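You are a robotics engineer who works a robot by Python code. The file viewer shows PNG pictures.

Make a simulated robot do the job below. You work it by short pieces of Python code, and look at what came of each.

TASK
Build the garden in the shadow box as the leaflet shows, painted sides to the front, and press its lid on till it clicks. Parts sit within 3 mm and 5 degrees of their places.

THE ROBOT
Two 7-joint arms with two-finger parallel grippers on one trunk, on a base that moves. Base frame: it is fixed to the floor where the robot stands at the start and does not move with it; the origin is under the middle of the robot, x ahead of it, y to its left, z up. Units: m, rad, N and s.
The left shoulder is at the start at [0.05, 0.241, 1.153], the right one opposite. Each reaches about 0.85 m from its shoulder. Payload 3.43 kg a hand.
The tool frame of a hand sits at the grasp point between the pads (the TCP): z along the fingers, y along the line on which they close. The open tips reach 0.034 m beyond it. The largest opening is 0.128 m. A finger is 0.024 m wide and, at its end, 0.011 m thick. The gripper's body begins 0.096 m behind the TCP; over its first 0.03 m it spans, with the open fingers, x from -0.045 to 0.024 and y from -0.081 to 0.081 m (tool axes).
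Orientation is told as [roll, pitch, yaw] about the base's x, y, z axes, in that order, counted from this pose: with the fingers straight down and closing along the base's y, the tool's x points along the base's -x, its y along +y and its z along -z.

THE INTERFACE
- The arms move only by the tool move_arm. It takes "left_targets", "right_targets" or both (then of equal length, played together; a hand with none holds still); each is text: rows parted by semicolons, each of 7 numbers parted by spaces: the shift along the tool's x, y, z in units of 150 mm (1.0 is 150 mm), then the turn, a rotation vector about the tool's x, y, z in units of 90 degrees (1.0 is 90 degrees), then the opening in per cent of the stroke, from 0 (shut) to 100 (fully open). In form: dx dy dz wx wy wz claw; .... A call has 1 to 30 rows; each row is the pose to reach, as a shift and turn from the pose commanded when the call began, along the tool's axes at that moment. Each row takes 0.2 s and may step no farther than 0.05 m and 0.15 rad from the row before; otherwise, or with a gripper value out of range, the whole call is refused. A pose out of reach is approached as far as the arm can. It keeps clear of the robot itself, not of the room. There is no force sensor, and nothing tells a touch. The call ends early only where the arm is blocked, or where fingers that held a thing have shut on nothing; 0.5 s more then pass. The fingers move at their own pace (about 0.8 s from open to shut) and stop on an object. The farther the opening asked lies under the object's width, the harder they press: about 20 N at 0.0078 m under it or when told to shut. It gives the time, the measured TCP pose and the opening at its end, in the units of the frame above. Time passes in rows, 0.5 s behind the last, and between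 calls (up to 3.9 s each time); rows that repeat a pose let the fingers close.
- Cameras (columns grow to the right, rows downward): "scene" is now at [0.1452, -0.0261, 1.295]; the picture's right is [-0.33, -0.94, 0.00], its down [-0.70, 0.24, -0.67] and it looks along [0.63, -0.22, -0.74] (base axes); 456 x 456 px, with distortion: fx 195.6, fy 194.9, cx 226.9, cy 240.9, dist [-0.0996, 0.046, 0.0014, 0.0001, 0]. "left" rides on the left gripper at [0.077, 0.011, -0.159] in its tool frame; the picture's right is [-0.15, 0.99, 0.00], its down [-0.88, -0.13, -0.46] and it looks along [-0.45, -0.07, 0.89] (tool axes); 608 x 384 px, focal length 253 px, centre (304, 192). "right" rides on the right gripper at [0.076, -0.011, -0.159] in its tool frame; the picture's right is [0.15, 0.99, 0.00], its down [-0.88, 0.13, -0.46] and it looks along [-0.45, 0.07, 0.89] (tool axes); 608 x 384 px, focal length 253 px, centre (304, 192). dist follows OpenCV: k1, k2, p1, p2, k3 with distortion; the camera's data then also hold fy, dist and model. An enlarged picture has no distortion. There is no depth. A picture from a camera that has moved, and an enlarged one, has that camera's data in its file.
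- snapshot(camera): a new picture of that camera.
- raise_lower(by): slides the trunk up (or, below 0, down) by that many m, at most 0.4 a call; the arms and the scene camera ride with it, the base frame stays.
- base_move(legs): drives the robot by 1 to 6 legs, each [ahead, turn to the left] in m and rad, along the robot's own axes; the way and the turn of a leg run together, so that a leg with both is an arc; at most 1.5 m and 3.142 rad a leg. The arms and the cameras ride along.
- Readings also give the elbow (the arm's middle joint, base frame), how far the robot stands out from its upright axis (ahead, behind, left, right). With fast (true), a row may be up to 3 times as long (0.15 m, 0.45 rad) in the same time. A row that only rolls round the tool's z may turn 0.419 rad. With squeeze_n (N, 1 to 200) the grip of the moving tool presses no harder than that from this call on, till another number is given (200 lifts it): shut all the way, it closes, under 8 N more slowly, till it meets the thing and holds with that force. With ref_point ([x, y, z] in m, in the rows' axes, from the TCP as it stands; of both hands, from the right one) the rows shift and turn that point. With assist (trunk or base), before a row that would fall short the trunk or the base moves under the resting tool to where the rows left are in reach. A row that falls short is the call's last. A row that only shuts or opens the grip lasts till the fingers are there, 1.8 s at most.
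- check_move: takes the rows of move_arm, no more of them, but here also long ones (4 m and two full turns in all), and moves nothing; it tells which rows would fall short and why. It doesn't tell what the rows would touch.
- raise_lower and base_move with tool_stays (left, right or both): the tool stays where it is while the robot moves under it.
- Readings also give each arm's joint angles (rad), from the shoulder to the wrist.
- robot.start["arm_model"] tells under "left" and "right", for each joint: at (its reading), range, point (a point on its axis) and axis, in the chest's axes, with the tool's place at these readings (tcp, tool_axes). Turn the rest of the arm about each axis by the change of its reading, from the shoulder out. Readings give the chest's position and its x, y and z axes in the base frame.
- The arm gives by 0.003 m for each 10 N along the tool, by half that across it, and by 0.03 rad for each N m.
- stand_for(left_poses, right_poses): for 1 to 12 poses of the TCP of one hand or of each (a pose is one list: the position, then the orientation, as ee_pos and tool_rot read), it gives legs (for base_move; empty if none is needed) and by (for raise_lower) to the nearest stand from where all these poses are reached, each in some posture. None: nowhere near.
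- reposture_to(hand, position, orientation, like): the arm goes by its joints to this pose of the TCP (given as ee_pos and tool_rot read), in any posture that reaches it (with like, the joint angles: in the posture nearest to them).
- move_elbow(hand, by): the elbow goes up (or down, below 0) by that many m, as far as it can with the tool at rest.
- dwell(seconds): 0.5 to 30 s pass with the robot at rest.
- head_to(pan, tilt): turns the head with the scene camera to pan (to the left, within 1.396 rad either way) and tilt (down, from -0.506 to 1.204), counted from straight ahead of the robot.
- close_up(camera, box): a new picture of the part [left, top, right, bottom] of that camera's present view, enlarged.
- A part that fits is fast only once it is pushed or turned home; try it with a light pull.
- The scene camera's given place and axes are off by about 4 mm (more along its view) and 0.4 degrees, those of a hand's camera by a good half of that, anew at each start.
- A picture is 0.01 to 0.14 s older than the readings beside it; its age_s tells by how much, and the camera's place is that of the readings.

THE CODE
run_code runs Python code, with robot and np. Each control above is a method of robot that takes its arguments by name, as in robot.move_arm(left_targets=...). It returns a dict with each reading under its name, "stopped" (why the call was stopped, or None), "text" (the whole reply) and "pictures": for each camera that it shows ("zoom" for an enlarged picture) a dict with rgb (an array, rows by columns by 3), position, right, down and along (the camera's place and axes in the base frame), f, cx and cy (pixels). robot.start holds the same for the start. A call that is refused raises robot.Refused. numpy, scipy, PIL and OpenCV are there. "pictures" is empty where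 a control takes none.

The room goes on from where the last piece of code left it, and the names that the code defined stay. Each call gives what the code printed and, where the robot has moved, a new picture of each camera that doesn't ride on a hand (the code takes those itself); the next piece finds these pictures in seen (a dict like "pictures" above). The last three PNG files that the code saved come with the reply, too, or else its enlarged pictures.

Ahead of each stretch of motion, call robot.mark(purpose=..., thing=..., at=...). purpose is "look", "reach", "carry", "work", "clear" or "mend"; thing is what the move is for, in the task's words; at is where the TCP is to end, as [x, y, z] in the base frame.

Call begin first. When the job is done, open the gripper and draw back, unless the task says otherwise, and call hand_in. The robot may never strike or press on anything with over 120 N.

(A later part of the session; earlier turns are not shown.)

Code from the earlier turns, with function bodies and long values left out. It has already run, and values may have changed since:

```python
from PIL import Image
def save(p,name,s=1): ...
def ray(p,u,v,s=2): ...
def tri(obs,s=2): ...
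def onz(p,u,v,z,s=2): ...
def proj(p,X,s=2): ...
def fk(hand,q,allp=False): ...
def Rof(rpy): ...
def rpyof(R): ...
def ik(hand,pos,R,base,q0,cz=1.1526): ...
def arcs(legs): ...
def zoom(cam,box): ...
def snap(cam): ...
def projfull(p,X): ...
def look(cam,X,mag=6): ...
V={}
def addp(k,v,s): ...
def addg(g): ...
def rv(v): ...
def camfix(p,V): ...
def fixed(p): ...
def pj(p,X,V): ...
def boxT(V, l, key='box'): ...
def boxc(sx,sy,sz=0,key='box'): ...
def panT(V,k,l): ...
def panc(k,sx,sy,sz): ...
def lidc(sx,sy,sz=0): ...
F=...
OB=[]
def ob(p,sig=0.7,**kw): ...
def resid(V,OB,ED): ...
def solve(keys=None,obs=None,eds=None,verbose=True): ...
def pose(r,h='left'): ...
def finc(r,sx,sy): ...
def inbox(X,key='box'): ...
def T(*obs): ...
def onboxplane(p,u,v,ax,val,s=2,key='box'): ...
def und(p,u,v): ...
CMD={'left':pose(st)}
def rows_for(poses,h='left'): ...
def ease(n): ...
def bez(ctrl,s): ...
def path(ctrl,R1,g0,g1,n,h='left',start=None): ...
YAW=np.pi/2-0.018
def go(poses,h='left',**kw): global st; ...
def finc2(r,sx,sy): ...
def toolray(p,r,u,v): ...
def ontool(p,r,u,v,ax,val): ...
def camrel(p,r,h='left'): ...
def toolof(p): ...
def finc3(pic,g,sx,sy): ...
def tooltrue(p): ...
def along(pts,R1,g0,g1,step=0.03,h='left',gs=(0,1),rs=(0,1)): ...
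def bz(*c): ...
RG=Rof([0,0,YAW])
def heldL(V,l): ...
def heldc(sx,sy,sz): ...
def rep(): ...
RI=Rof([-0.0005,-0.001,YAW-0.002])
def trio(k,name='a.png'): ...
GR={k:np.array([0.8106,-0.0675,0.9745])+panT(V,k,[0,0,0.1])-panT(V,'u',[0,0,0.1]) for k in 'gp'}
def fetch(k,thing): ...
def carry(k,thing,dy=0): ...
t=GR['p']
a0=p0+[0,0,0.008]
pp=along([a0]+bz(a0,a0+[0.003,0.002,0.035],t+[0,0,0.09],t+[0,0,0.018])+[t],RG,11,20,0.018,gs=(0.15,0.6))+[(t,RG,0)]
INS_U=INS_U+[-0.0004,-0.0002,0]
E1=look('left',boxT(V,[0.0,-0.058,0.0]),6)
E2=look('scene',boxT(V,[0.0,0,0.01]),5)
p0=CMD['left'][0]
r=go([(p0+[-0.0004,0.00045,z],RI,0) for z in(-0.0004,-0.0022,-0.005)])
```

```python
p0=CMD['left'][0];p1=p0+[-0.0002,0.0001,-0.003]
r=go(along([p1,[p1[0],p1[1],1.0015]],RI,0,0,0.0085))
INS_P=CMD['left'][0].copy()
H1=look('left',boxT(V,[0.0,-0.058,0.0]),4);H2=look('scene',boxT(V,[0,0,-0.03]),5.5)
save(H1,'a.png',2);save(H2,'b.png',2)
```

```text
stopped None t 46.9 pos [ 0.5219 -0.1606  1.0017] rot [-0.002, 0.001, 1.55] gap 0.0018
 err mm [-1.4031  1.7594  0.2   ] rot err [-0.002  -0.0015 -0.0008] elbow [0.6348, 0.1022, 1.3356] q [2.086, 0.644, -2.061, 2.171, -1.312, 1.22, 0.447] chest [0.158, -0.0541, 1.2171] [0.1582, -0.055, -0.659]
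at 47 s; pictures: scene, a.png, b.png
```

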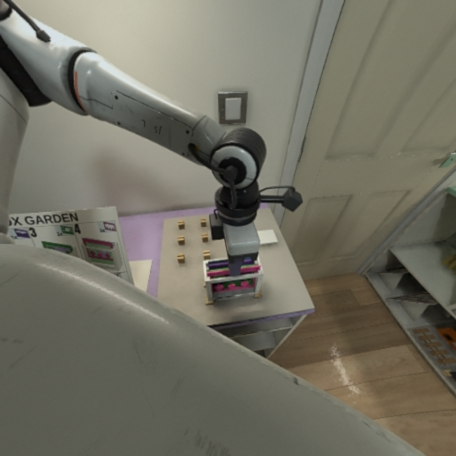

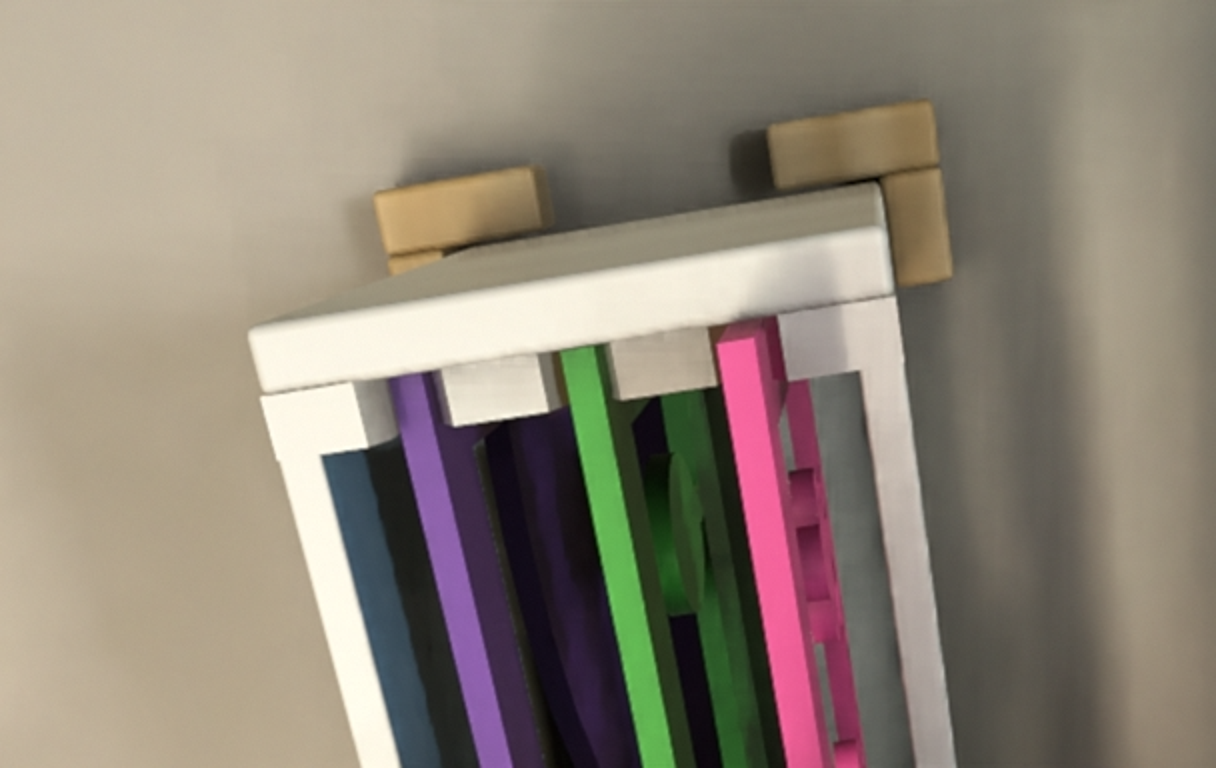

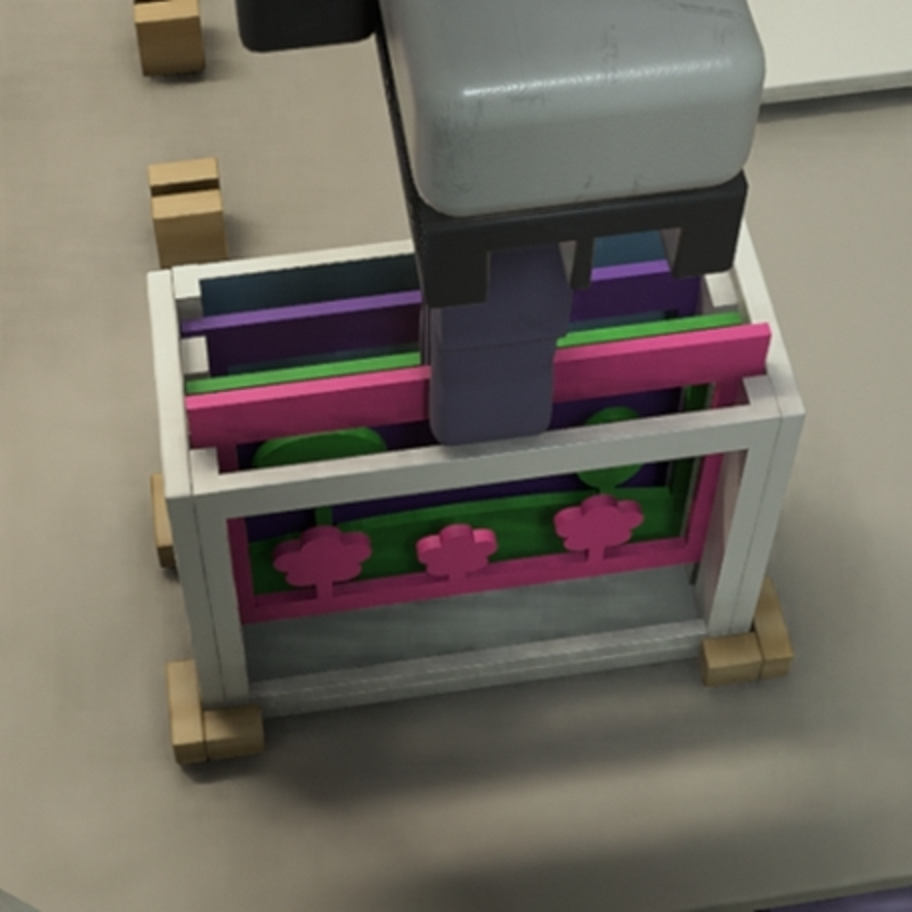

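```python
p0=CMD['left'][0]
robot.mark(purpose='clear',thing='pink flowers panel',at=[float(x) for x in p0])
r=go([(p0,RI,14)])
print(V['lid'],V['tz'])
t=np.array([V['lid'][0]+0.001,V['lid'][1]-0.0005,0.925])
pp=along(bz(p0,p0+[0.02,-0.01,0.04],t+[0,0,0.13],t+[0,0,0.015])+[t],RG,14,62,0.018,gs=(0.1,0.8))
for p,_,g in pp:
    assert p[0]-g*0.00064-0.02>0.575 or p[2]>1.004,(p,g)
print(robot.check_move(left_targets=rows_for(pp+[(t-[0,0,0.035],RG,62)]))['text'])
robot.mark(purpose='reach',thing='lid',at=[float(t[0]),float(t[1]),0.891])
r=go(pp)
J1=look('left',[0.706,-0.285,0.864],2.0);J2=look('scene',[0.70,-0.275,0.87],6);J3=look('scene',boxT(V,[0,0,-0.04]),6);J4=look('right',[0.706,-0.275,0.864],5)
save(J1,'a.png',2);save(J2,'b.png',2);save(J3,'c.png',2)
```

```text
stopped None t 47.9 pos [ 0.5218 -0.1606  1.0017] rot [-0.002, 0.001, 1.55] gap 0.0182
 err mm [-1.5031  1.7594  0.2   ] rot err [-0.002  -0.0015 -0.0008] elbow [0.6348, 0.1022, 1.3356] q [2.086, 0.644, -2.061, 2.171, -1.312, 1.22, 0.447] chest [0.158, -0.054, 1.2171] [0.1582, -0.055, -0.659]
[ 0.7057 -0.2748 -0.0157  0.0122] [0.852]
every row is in reach
stopped None t 51.6 pos [ 0.7062 -0.2737  0.9251] rot [0.003, 0.002, 1.55] gap 0.0787
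 err mm [-0.4912  1.6068  0.1   ] rot err [-0.0019  0.003  -0.0028] elbow [0.6332, 0.0048, 1.2538] q [1.73, 0.38, -2.058, 1.203, -1.264, 1.234, -0.199] chest [0.1588, -0.0544, 1.2168] [0.1582, -0.055, -0.659]
at 52 s; pictures: scene, a.png, b.png, c.png
```

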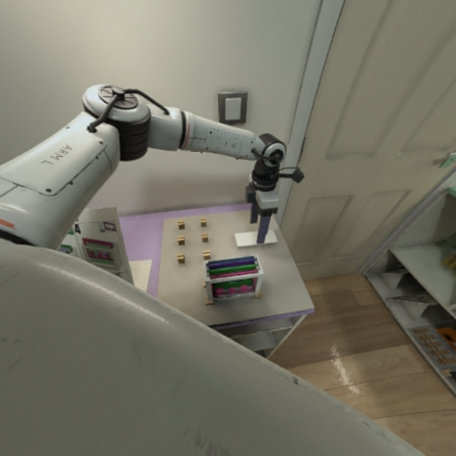

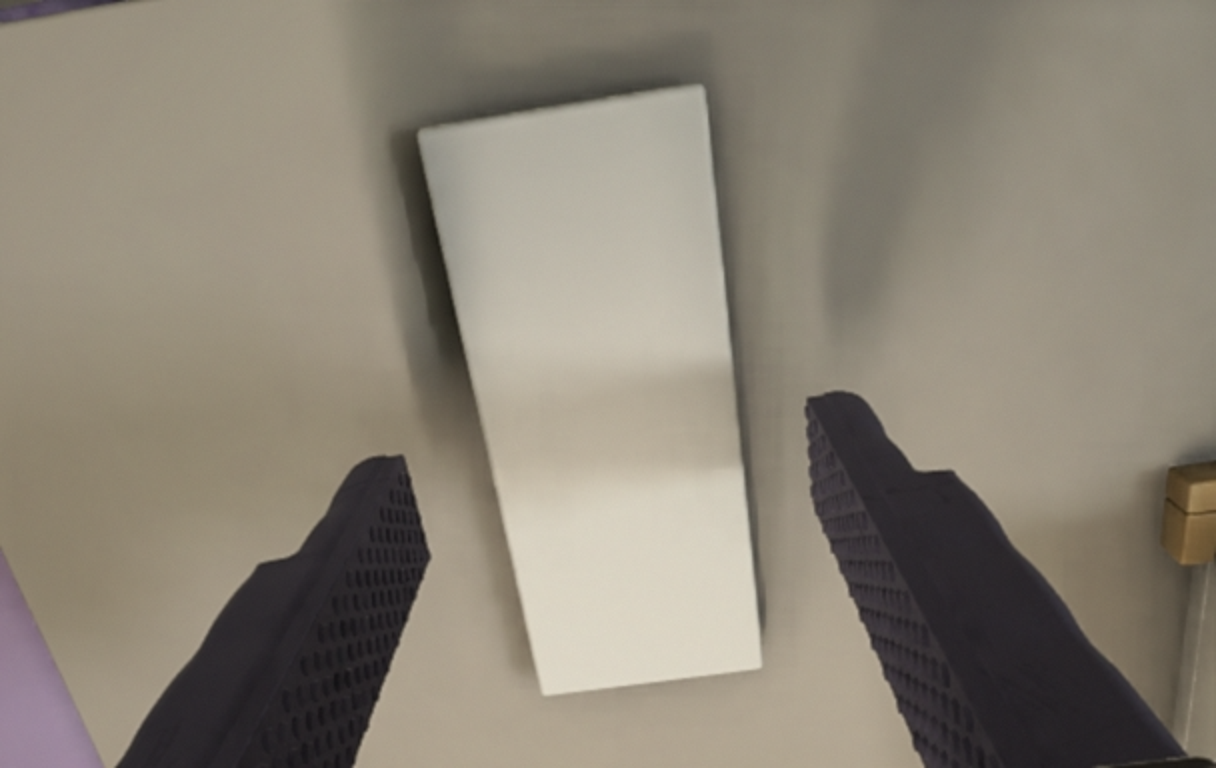

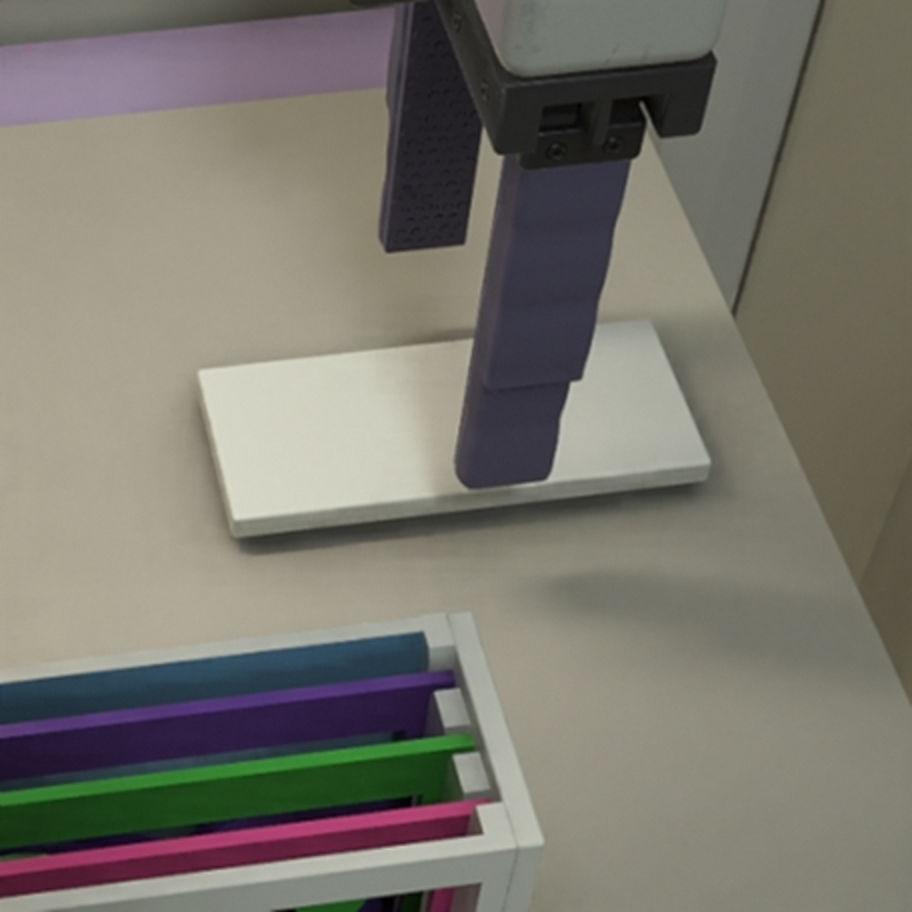

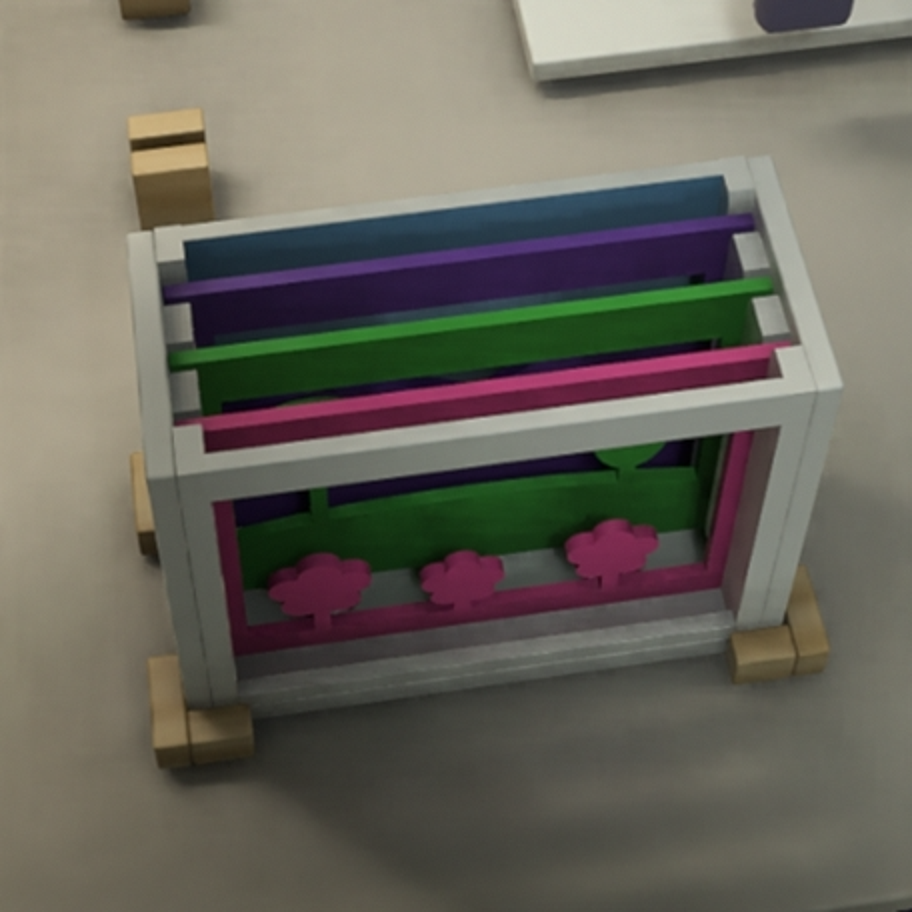

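```python
J5=look('scene',[0.678,-0.21,0.862],18);J6=look('right',[0.678,-0.335,0.862],14)
save(J4,'a.png',2);save(J5,'b.png',2);save(J6,'c.png',2)
```

```text
at 52 s; pictures: a.png, b.png, c.png
```

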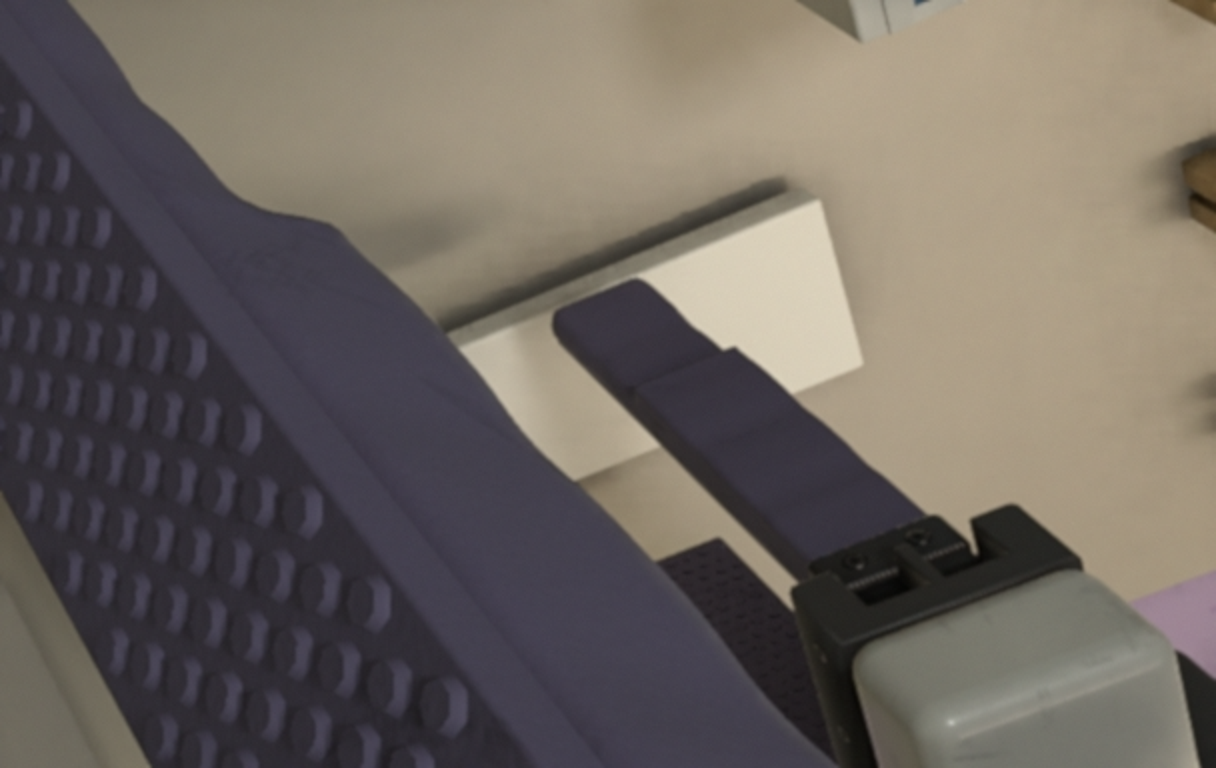

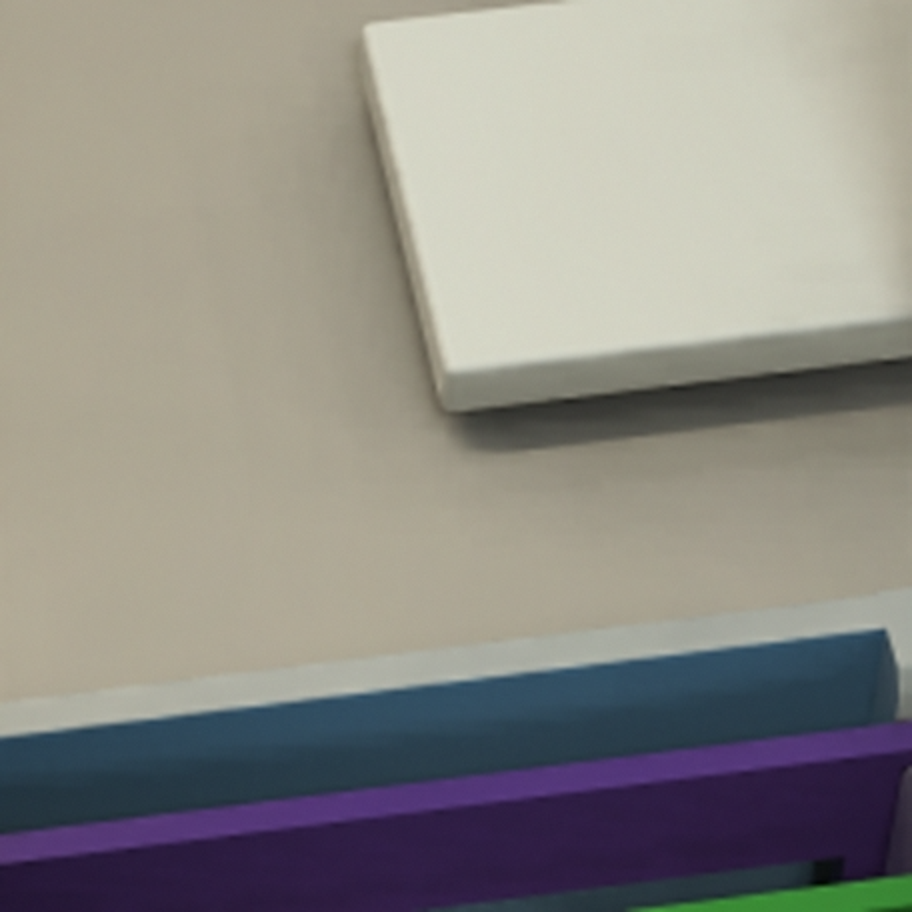

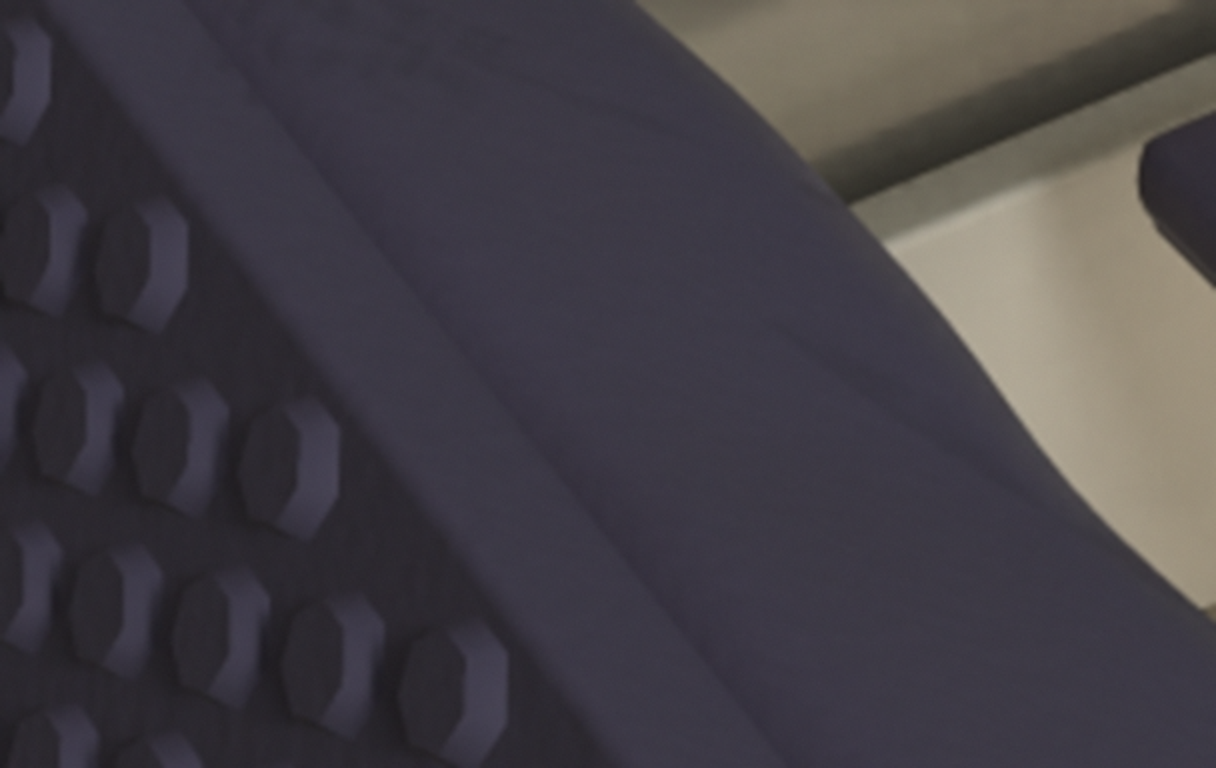

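```python
for p,g in((J1,'l5'),(J2,'s5'),(J3,'s5'),(J5,'s5'),(J4,'r5')): p['g']=g;addg(g)
F['lidFLb']=lidc(-1,1,1);F['lidFRb']=lidc(-1,-1,1)
addp('box2',V['box'],[0.001,0.001,0.01])
for k,sx,sy in(('FL2',-1,1),('FR2',-1,-1),('BR2',1,-1),('BL2',1,1)): F[k]=boxc(sx,sy,0,'box2')
ob(J1,lidBR=(417,129),lidFR=(703,84),lidFL=(762,668),lidBL=(542,696))
ob(J2,lidBL=(198,370),lidBR=(649,320),lidFR=(711,462),lidFL=(233,521),lidFLb=(235,538),lidFRb=(707,480))
ob(J5,1.8,lidBL=(364,24),lidFL=(446,371),lidFLb=(448,414))
ob(J4,lidFL=(822,200),lidBL=(863,364),lidFLb=(799,187))
ob(J3,FL2=(149,478),FR2=(843,386),BR2=(769,155),BL2=(127,233))
def finw(pic,g,sx,sy):
    tp,R=toolof(pic);c=np.array(pic['position'])
    def f(V):
        gg=V['g_'+pic['g']];return c+gg[:3]+rv(gg[3:])@(tp+R@((V['fin']+[0,g/2-0.064,0])*[sx,sy,1])-c)
    return f
for p,sx,sy,uv in[(J2,-1,-1,(387,252)),(J2,1,-1,(466,245)),(J4,-1,-1,(720,538)),(J1,1,-1,(403,454)),(J1,1,1,(806,398))]:
    OB.append((p,finw(J1,0.0787,sx,sy),np.array(uv)/2,0.7,'fin'))
solve(verbose=False)
for k in('box','box2','bd','tz','lid','ld','fin','g_l5'): print(k,V[k])
tp,R=tooltrue(J1);print('tool',tp,rpyof(R),'cmd',CMD['left'][0])
for o,r in zip(OB,resid(V,OB,[])):
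    if np.abs(r).max()>1.8 or (o[4]=='fin'): print(o[0].get('g'),o[4],r)
```

```text
box [ 0.5375 -0.1615 -0.0179]
box2 [ 0.5374 -0.1611 -0.0189]
bd [0.0576 0.1364 0.1133]
tz [0.851]
lid [ 0.7056 -0.2745 -0.0162  0.0122]
ld [0.0569 0.1364 0.0081]
fin [0.0117 0.0647 0.0338]
g_l5 [ 0.0004 -0.0004  0.0004 -0.0005 -0.0017  0.0003]
tool [ 0.7055 -0.274   0.9251] [-0.0006  0.0034  1.5517] cmd [ 0.7067 -0.2753  0.925 ]
None fin [-0.5596  0.5298]
None fin [-0.0717 -0.4125]
None fin [-0.0126  0.0228]
None fin [0.0547 0.2046]
None fin [-0.1246  0.0192]
None fin [ 0.0917 -0.0301]
l4 iBR [2.7007 0.2296]
r4 hL [-1.0189  1.8052]
r5 lidFL [-2.1158  0.1721]
s5 fin [-0.6296  0.8529]
s5 fin [-0.2896 -0.427 ]
r5 fin [ 0.2551 -0.7636]
l5 fin [0.8011 0.0927]
l5 fin [-0.3538 -0.475 ]
at 52 s; pictures: none, as the robot has not moved
```

```python
t=np.array([0.7068,-0.2755,0.8900]);RL=Rof([0,-0.001,YAW+0.002])
r=go(along([t],RL,62,56,0.009)+[(t,RL,0)])
K1=look('left',[0.706,-0.305,0.864],2.0);K2=look('scene',[0.69,-0.275,0.865],8)
save(K1,'a.png',2);save(K2,'b.png',2);print(toolof(K1)[0],rpyof(toolof(K1)[1]))
```

```text
stopped None t 53.6 pos [ 0.7073 -0.275   0.8894] rot [0.004, 0.002, 1.559] gap 0.0574
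 err mm [ 0.5  0.5 -0.6] rot err [-0.0029  0.004   0.0042] elbow [0.6362, -0.0037, 1.2327] q [1.662, 0.36, -2.068, 1.161, -1.288, 1.183, -0.201] chest [0.1588, -0.0543, 1.2168] [0.1582, -0.055, -0.659]
[ 0.7062 -0.2764  0.8904] [0.0008 0.0028 1.5585]
at 54 s; pictures: scene, a.png, b.png
```

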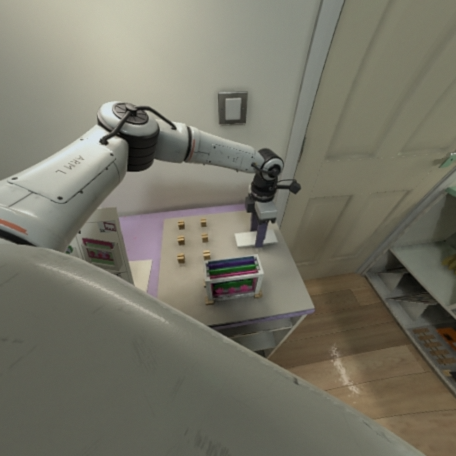

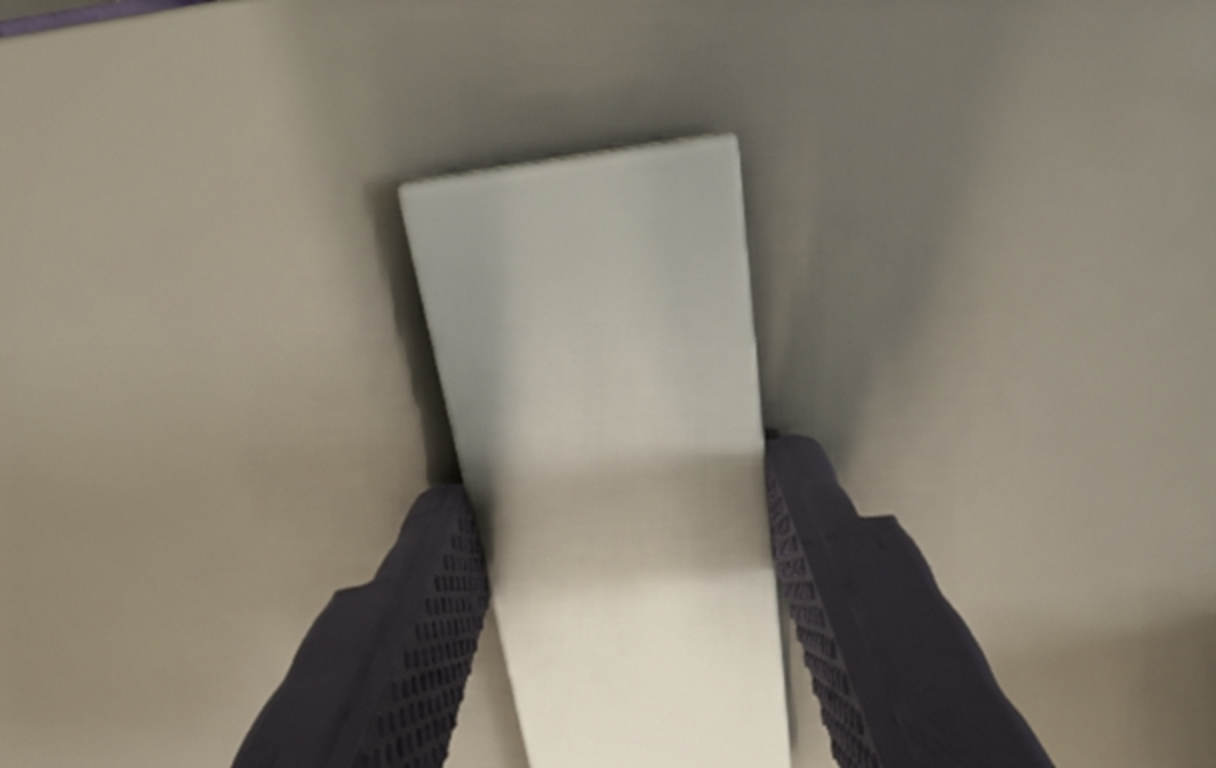

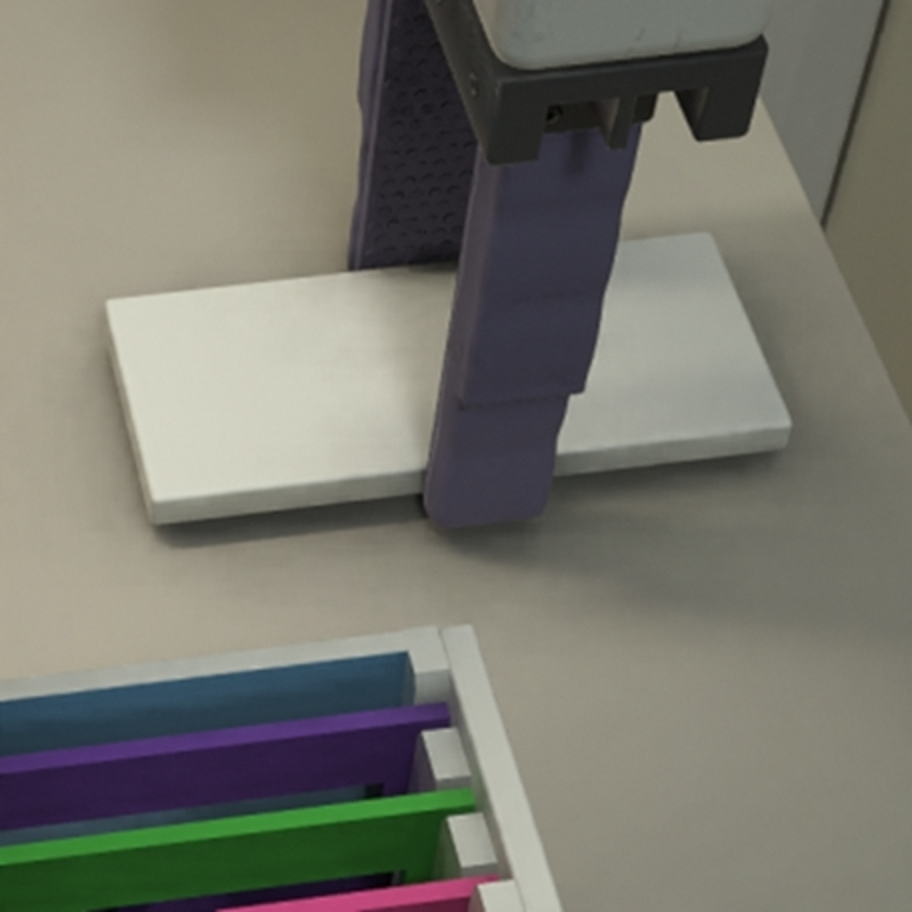

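```python
def intool(p,u,v,z):
    q=dict(p);q.pop('g',None);o,d=ray(fixed(q),u,v);tp,R=toolof(p);o=R.T@(o-tp);d=R.T@d;return o+d*(z-o[2])/d[2]
l1,l2=intool(K1,397,185,0.027),intool(K1,737,132,0.027)
b1,b2=intool(H1,247,327,0.0372),intool(H1,887,224,0.0372)
print(l1,l2,b1,b2)
e=INS_P+RI@((b1+b2)/2-(l1+l2)/2);print(e)
e[2]=1.0060
assert np.linalg.norm(e[:2]-[0.5386,-0.1622])<0.003
p0=CMD['left'][0]
pp=along(bz(p0,p0+[0,0,0.11],[p0[0]-0.03,p0[1]+0.025,1.05],[e[0],e[1],1.05],e+[0,0,0.004])+[e],RI,0,0,0.016)
for p,_,g in pp[:-2]: assert p[0]>0.62 or p[2]>1.011,p
robot.mark(purpose='carry',thing='lid',at=[float(e[0]),float(e[1]),0.999])
r=go(pp)
def lidpics():
    a=look('left',boxT(V,[0.0,-0.062,0.005]),4.5);b=look('scene',boxT(V,[-0.01,0,-0.01]),6);c=look('right',boxT(V,[0,0,-0.02]),4.6)
    save(a,'a.png',2);save(b,'b.png',2);save(c,'c.png',2);print('tool by cam',toolof(a)[0],rpyof(toolof(a)[1]));return a,b,c
M1,M2,M3=lidpics()
```

```text
[ 0.0677 -0.0282  0.027 ] [0.0674 0.0292 0.027 ] [ 0.0674 -0.0438  0.0372] [0.0674 0.0138 0.0372]
[ 0.5389 -0.1625  0.9913]
stopped None t 58.0 pos [ 0.5382 -0.1612  1.0062] rot [0.002, 0.002, 1.552] gap 0.0574
 err mm [-0.6629  1.3235  0.2   ] rot err [-0.003   0.0026  0.0012] elbow [0.6285, 0.1081, 1.3389] q [2.1, 0.667, -2.075, 2.135, -1.295, 1.229, 0.382] chest [0.1588, -0.0544, 1.2167] [0.1582, -0.055, -0.659]
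tool by cam [ 0.5364 -0.1618  1.0064] [0.0006 0.0031 1.5506]
at 58 s; pictures: scene, a.png, b.png, c.png
```

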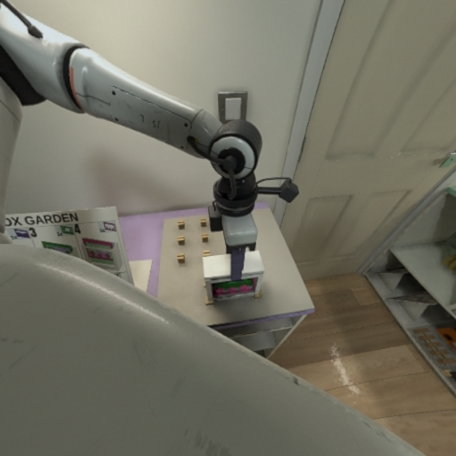

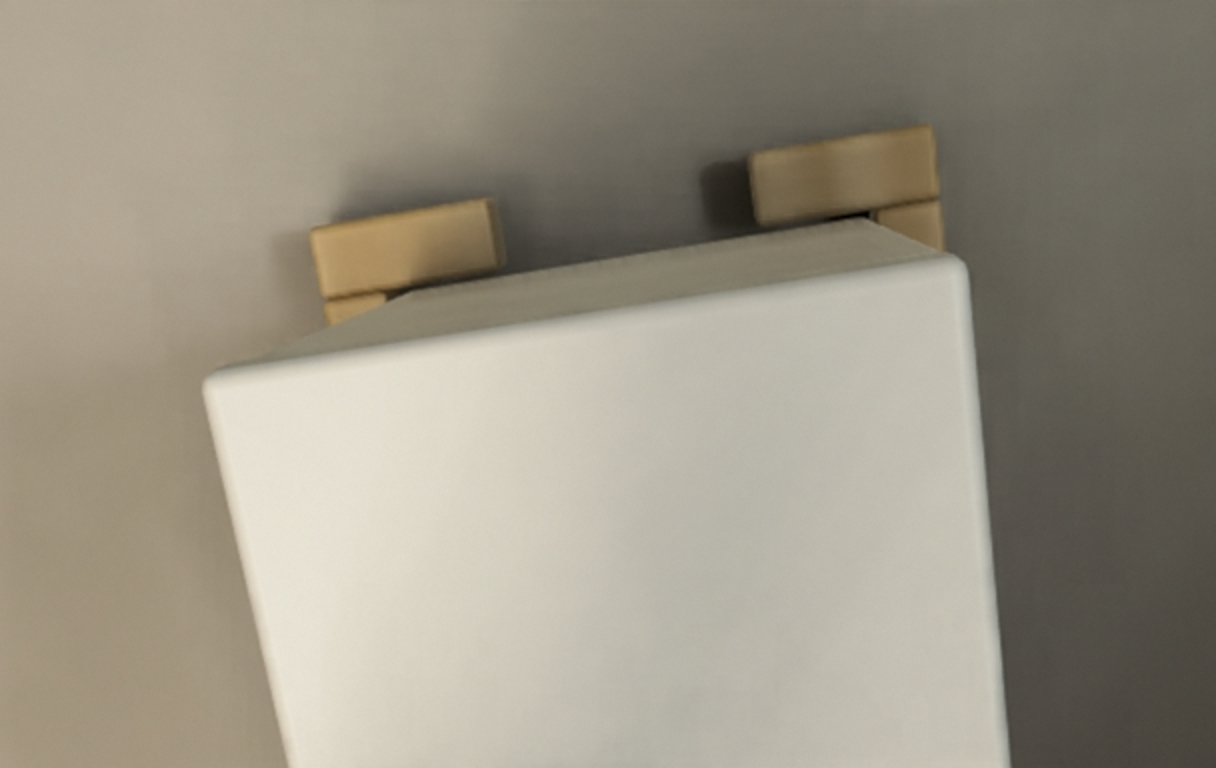

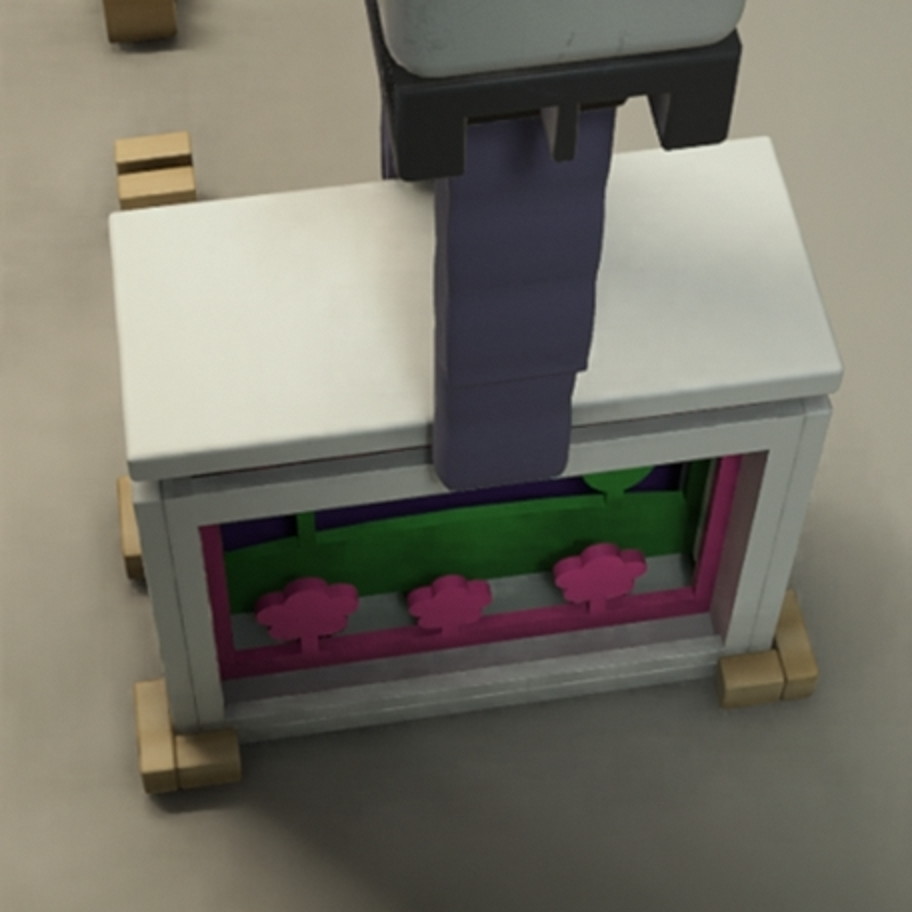

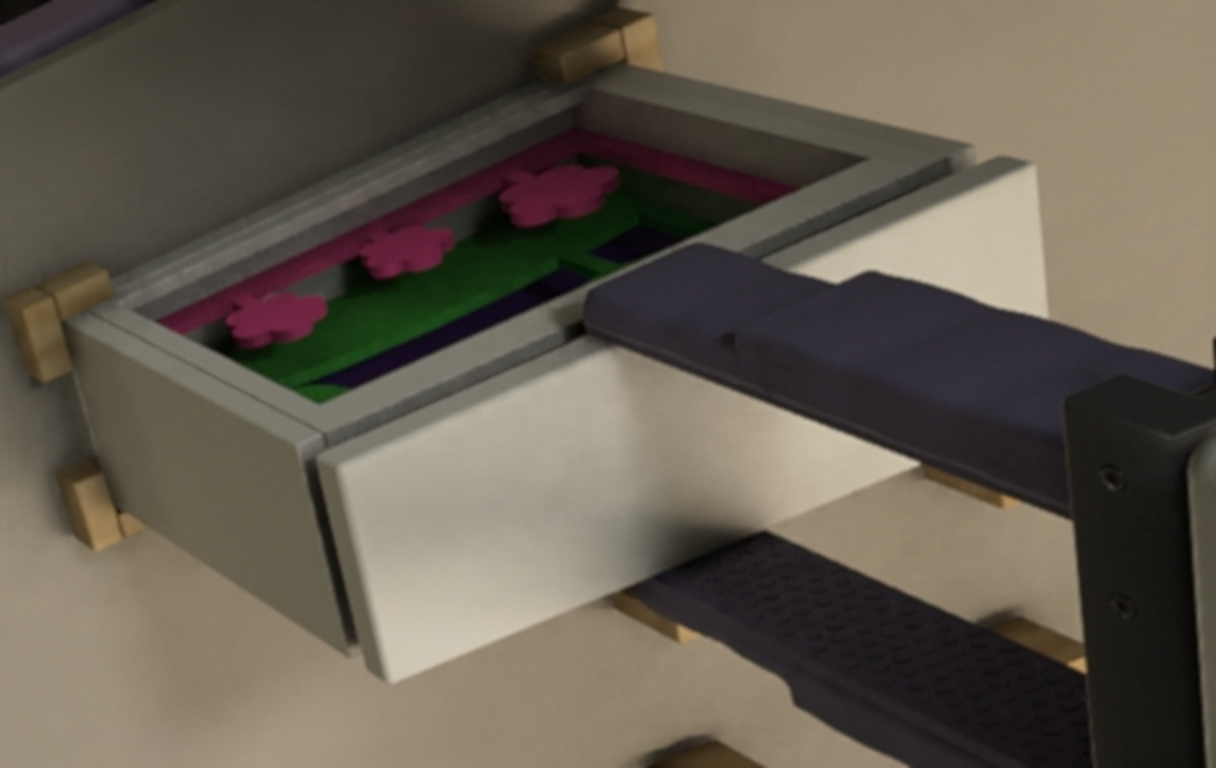

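```python
addp('hl',[0,0,0.007,0,0,0],[.02,.02,.02,.1,.1,.1])
def hlc(sx,sy,sz): return lambda V: boxT(V,V['hl'][:3]+rv(V['hl'][3:])@[sx*V['bd'][0]/2,sy*V['bd'][1]/2,sz*V['ld'][2]],'box2')
for k,sx,sy in(('FL',-1,1),('FR',-1,-1),('BR',1,-1),('BL',1,1)):
    F['t'+k]=hlc(sx,sy,1);F['b'+k]=hlc(sx,sy,0)
for p,g in((M1,'l6'),(M2,'s6'),(M3,'r6')): p['g']=g;addg(g)
n0=len(OB)
F['footFR']=boxc(-1,-1,1,'box2')
ob(M1,1.2,tBR=(201,377),tFR=(966,253),footFR=(866,217))
ob(M2,tBL=(108,212),tBR=(768,135),tFR=(843,370),tFL=(127,461),bFL=(131,481),bFR=(837,390),FL2=(134,500),FR2=(831,407))
ob(M3,tFL=(1035,163),tFR=(332,464),tBR=(388,684),bFL=(1003,154),bFR=(315,455),FL2=(973,146),FR2=(297,446),BR2=(348,657))
solve(['hl','g_l6','g_s6','g_r6'],OB[n0:])
for o,r in zip(OB[n0:],resid(V,OB[n0:],[])): print(o[0].get('g'),o[4],r)
def corners():
    b=look('scene',boxT(V,[-0.028,0.064,0.003]),20);c=look('scene',boxT(V,[-0.028,-0.064,0.003]),20);d=look('right',boxT(V,[-0.028,0.064,0.003]),16);a=look('right',boxT(V,[-0.005,-0.066,0.003]),12)
    im=Image.new('RGB',(1216,840));im.paste(Image.fromarray(a['rgb']),(0,0));im.paste(Image.fromarray(d['rgb']),(608,0));im.paste(Image.fromarray(b['rgb']),(0,384));im.paste(Image.fromarray(c['rgb']),(608,384));im.save('d.png')
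corners()
```

```text
rms 0.6686587072424127
hl [-0.0003 -0.0002  0.0068  0.0045  0.0005 -0.0038] +- [0.0002 0.0001 0.0003 0.0032 0.0063 0.002 ]
g_l6 [ 0.0005 -0.0002 -0.     -0.0004 -0.0018 -0.0007] +- [0.0003 0.0003 0.0004 0.0013 0.0013 0.0018]
g_s6 [-0.0001 -0.     -0.0001  0.0006  0.0008 -0.0006] +- [0.0004 0.0004 0.0004 0.0011 0.001  0.0013]
g_r6 [-0.      0.      0.0002 -0.0003 -0.0013  0.0025] +- [0.0005 0.0004 0.0005 0.0009 0.0009 0.0012]
l6 tBR [-0.1557 -0.4549]
l6 tFR [-0.1767  0.3606]
l6 footFR [-0.1202  0.0525]
s6 tBL [-0.0091 -0.8259]
s6 tBR [-0.2    -0.6427]
s6 tFR [-0.1367 -0.4517]
s6 tFL [ 0.3283 -0.8217]
s6 bFL [0.1913 0.6237]
s6 bFR [-0.2145  1.4311]
s6 FL2 [0.1707 0.5716]
s6 FR2 [-0.1308  0.3977]
r6 tFL [ 0.6719 -1.2175]
r6 tFR [2.7311 1.0768]
r6 tBR [-1.0716  0.4499]
r6 bFL [-0.8786 -0.6353]
r6 bFR [-0.9703 -1.0999]
r6 FL2 [-0.258   0.0324]
r6 FR2 [-0.0721 -0.0388]
r6 BR2 [0.7719 2.2288]
at 58 s; pictures: d.png
```

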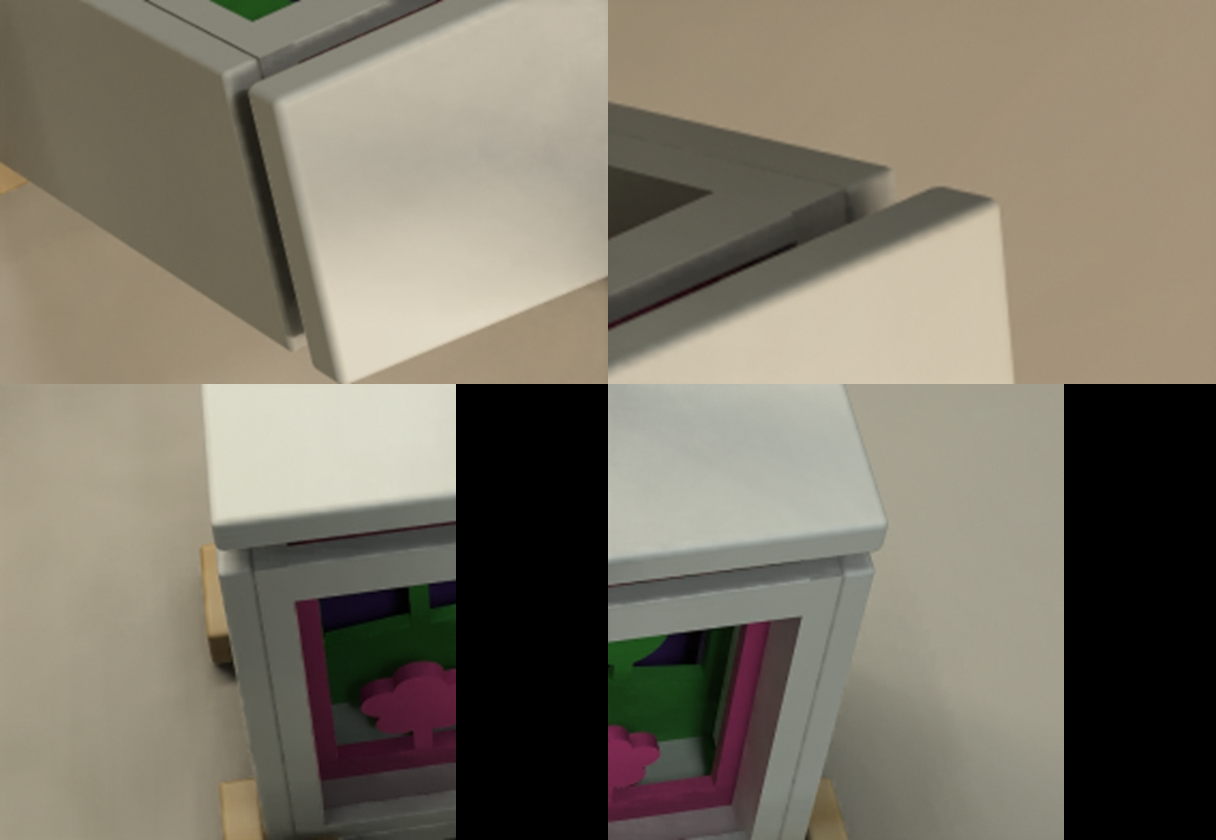

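```python
p0=CMD['left'][0];RL2=Rof([-0.0015,-0.001,YAW])
r=go([(p0+[0.0003,0.0003,z],RL2,0) for z in(-0.0015,-0.0035,-0.0055,-0.007)])
corners()
a=look('left',boxT(V,[0.0,-0.062,0.005]),4.5);save(a,'a.png',2);print(toolof(a)[0])
```

```text
stopped None t 59.1 pos [ 0.5387 -0.1616  1.0043] rot [-0.009, 0.004, 1.548] gap 0.0574
 err mm [-0.4629  0.6235  5.3   ] rot err [-0.0052 -0.0074 -0.0048] elbow [0.6355, 0.1048, 1.3363] q [2.093, 0.661, -2.079, 2.135, -1.311, 1.225, 0.389] chest [0.1573, -0.0541, 1.2167] [0.1582, -0.055, -0.659]
[ 0.5392 -0.1631  1.0031]
at 59 s; pictures: scene, d.png, a.png
```

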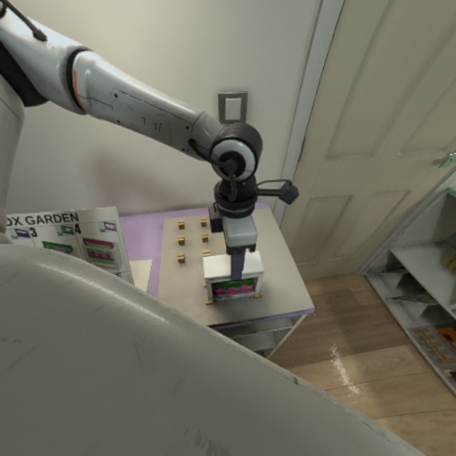

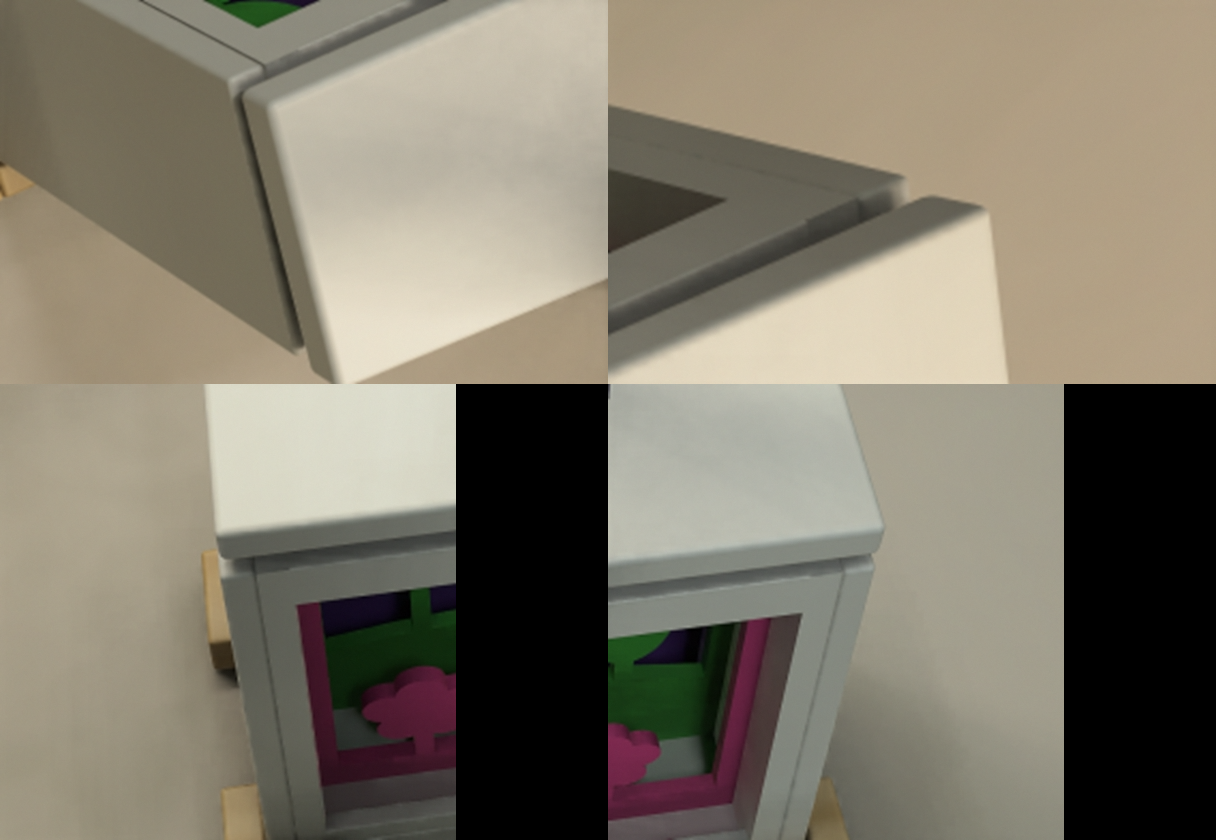

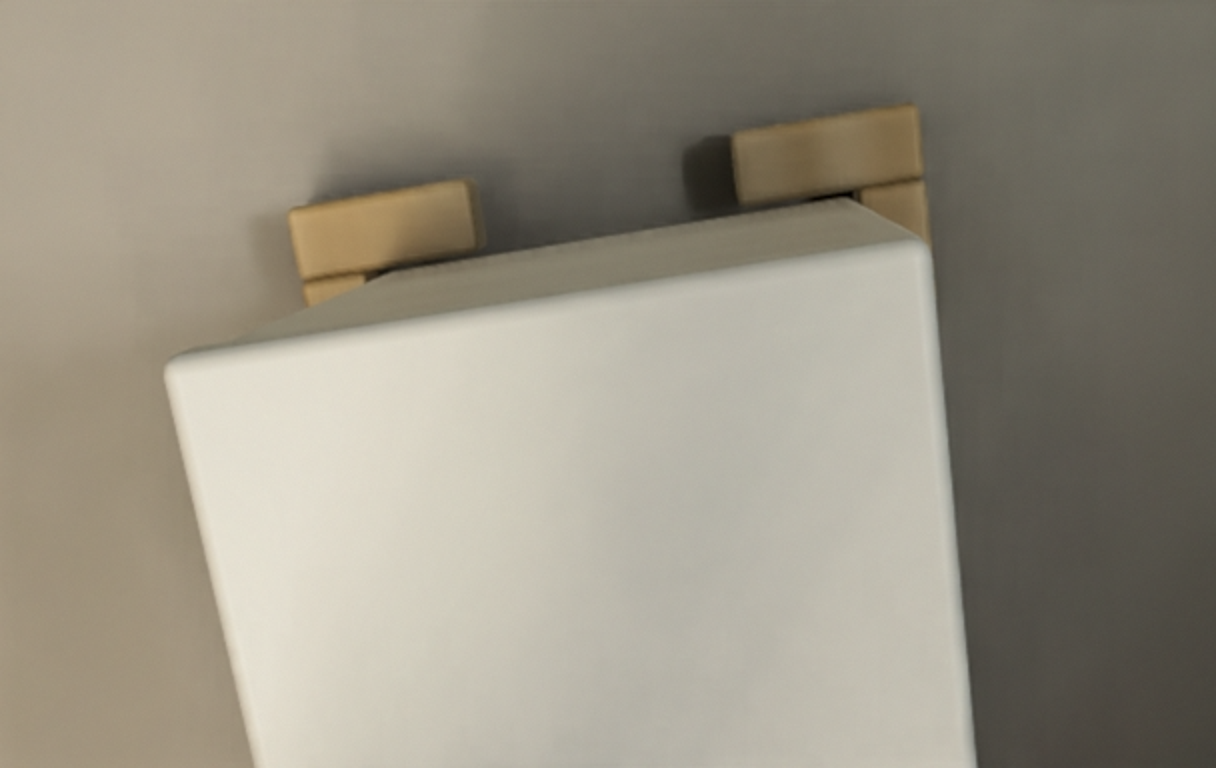

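```python
N1=a
N2=look('scene',boxT(V,[-0.01,0,-0.01]),6);N3=look('right',boxT(V,[-0.005,-0.04,0.003]),8);N4=look('right',boxT(V,[-0.02,0.04,0.003]),8)
save(N2,'a.png',2);save(N3,'b.png',2);save(N4,'c.png',2)
```

```text
at 59 s; pictures: a.png, b.png, c.png
```

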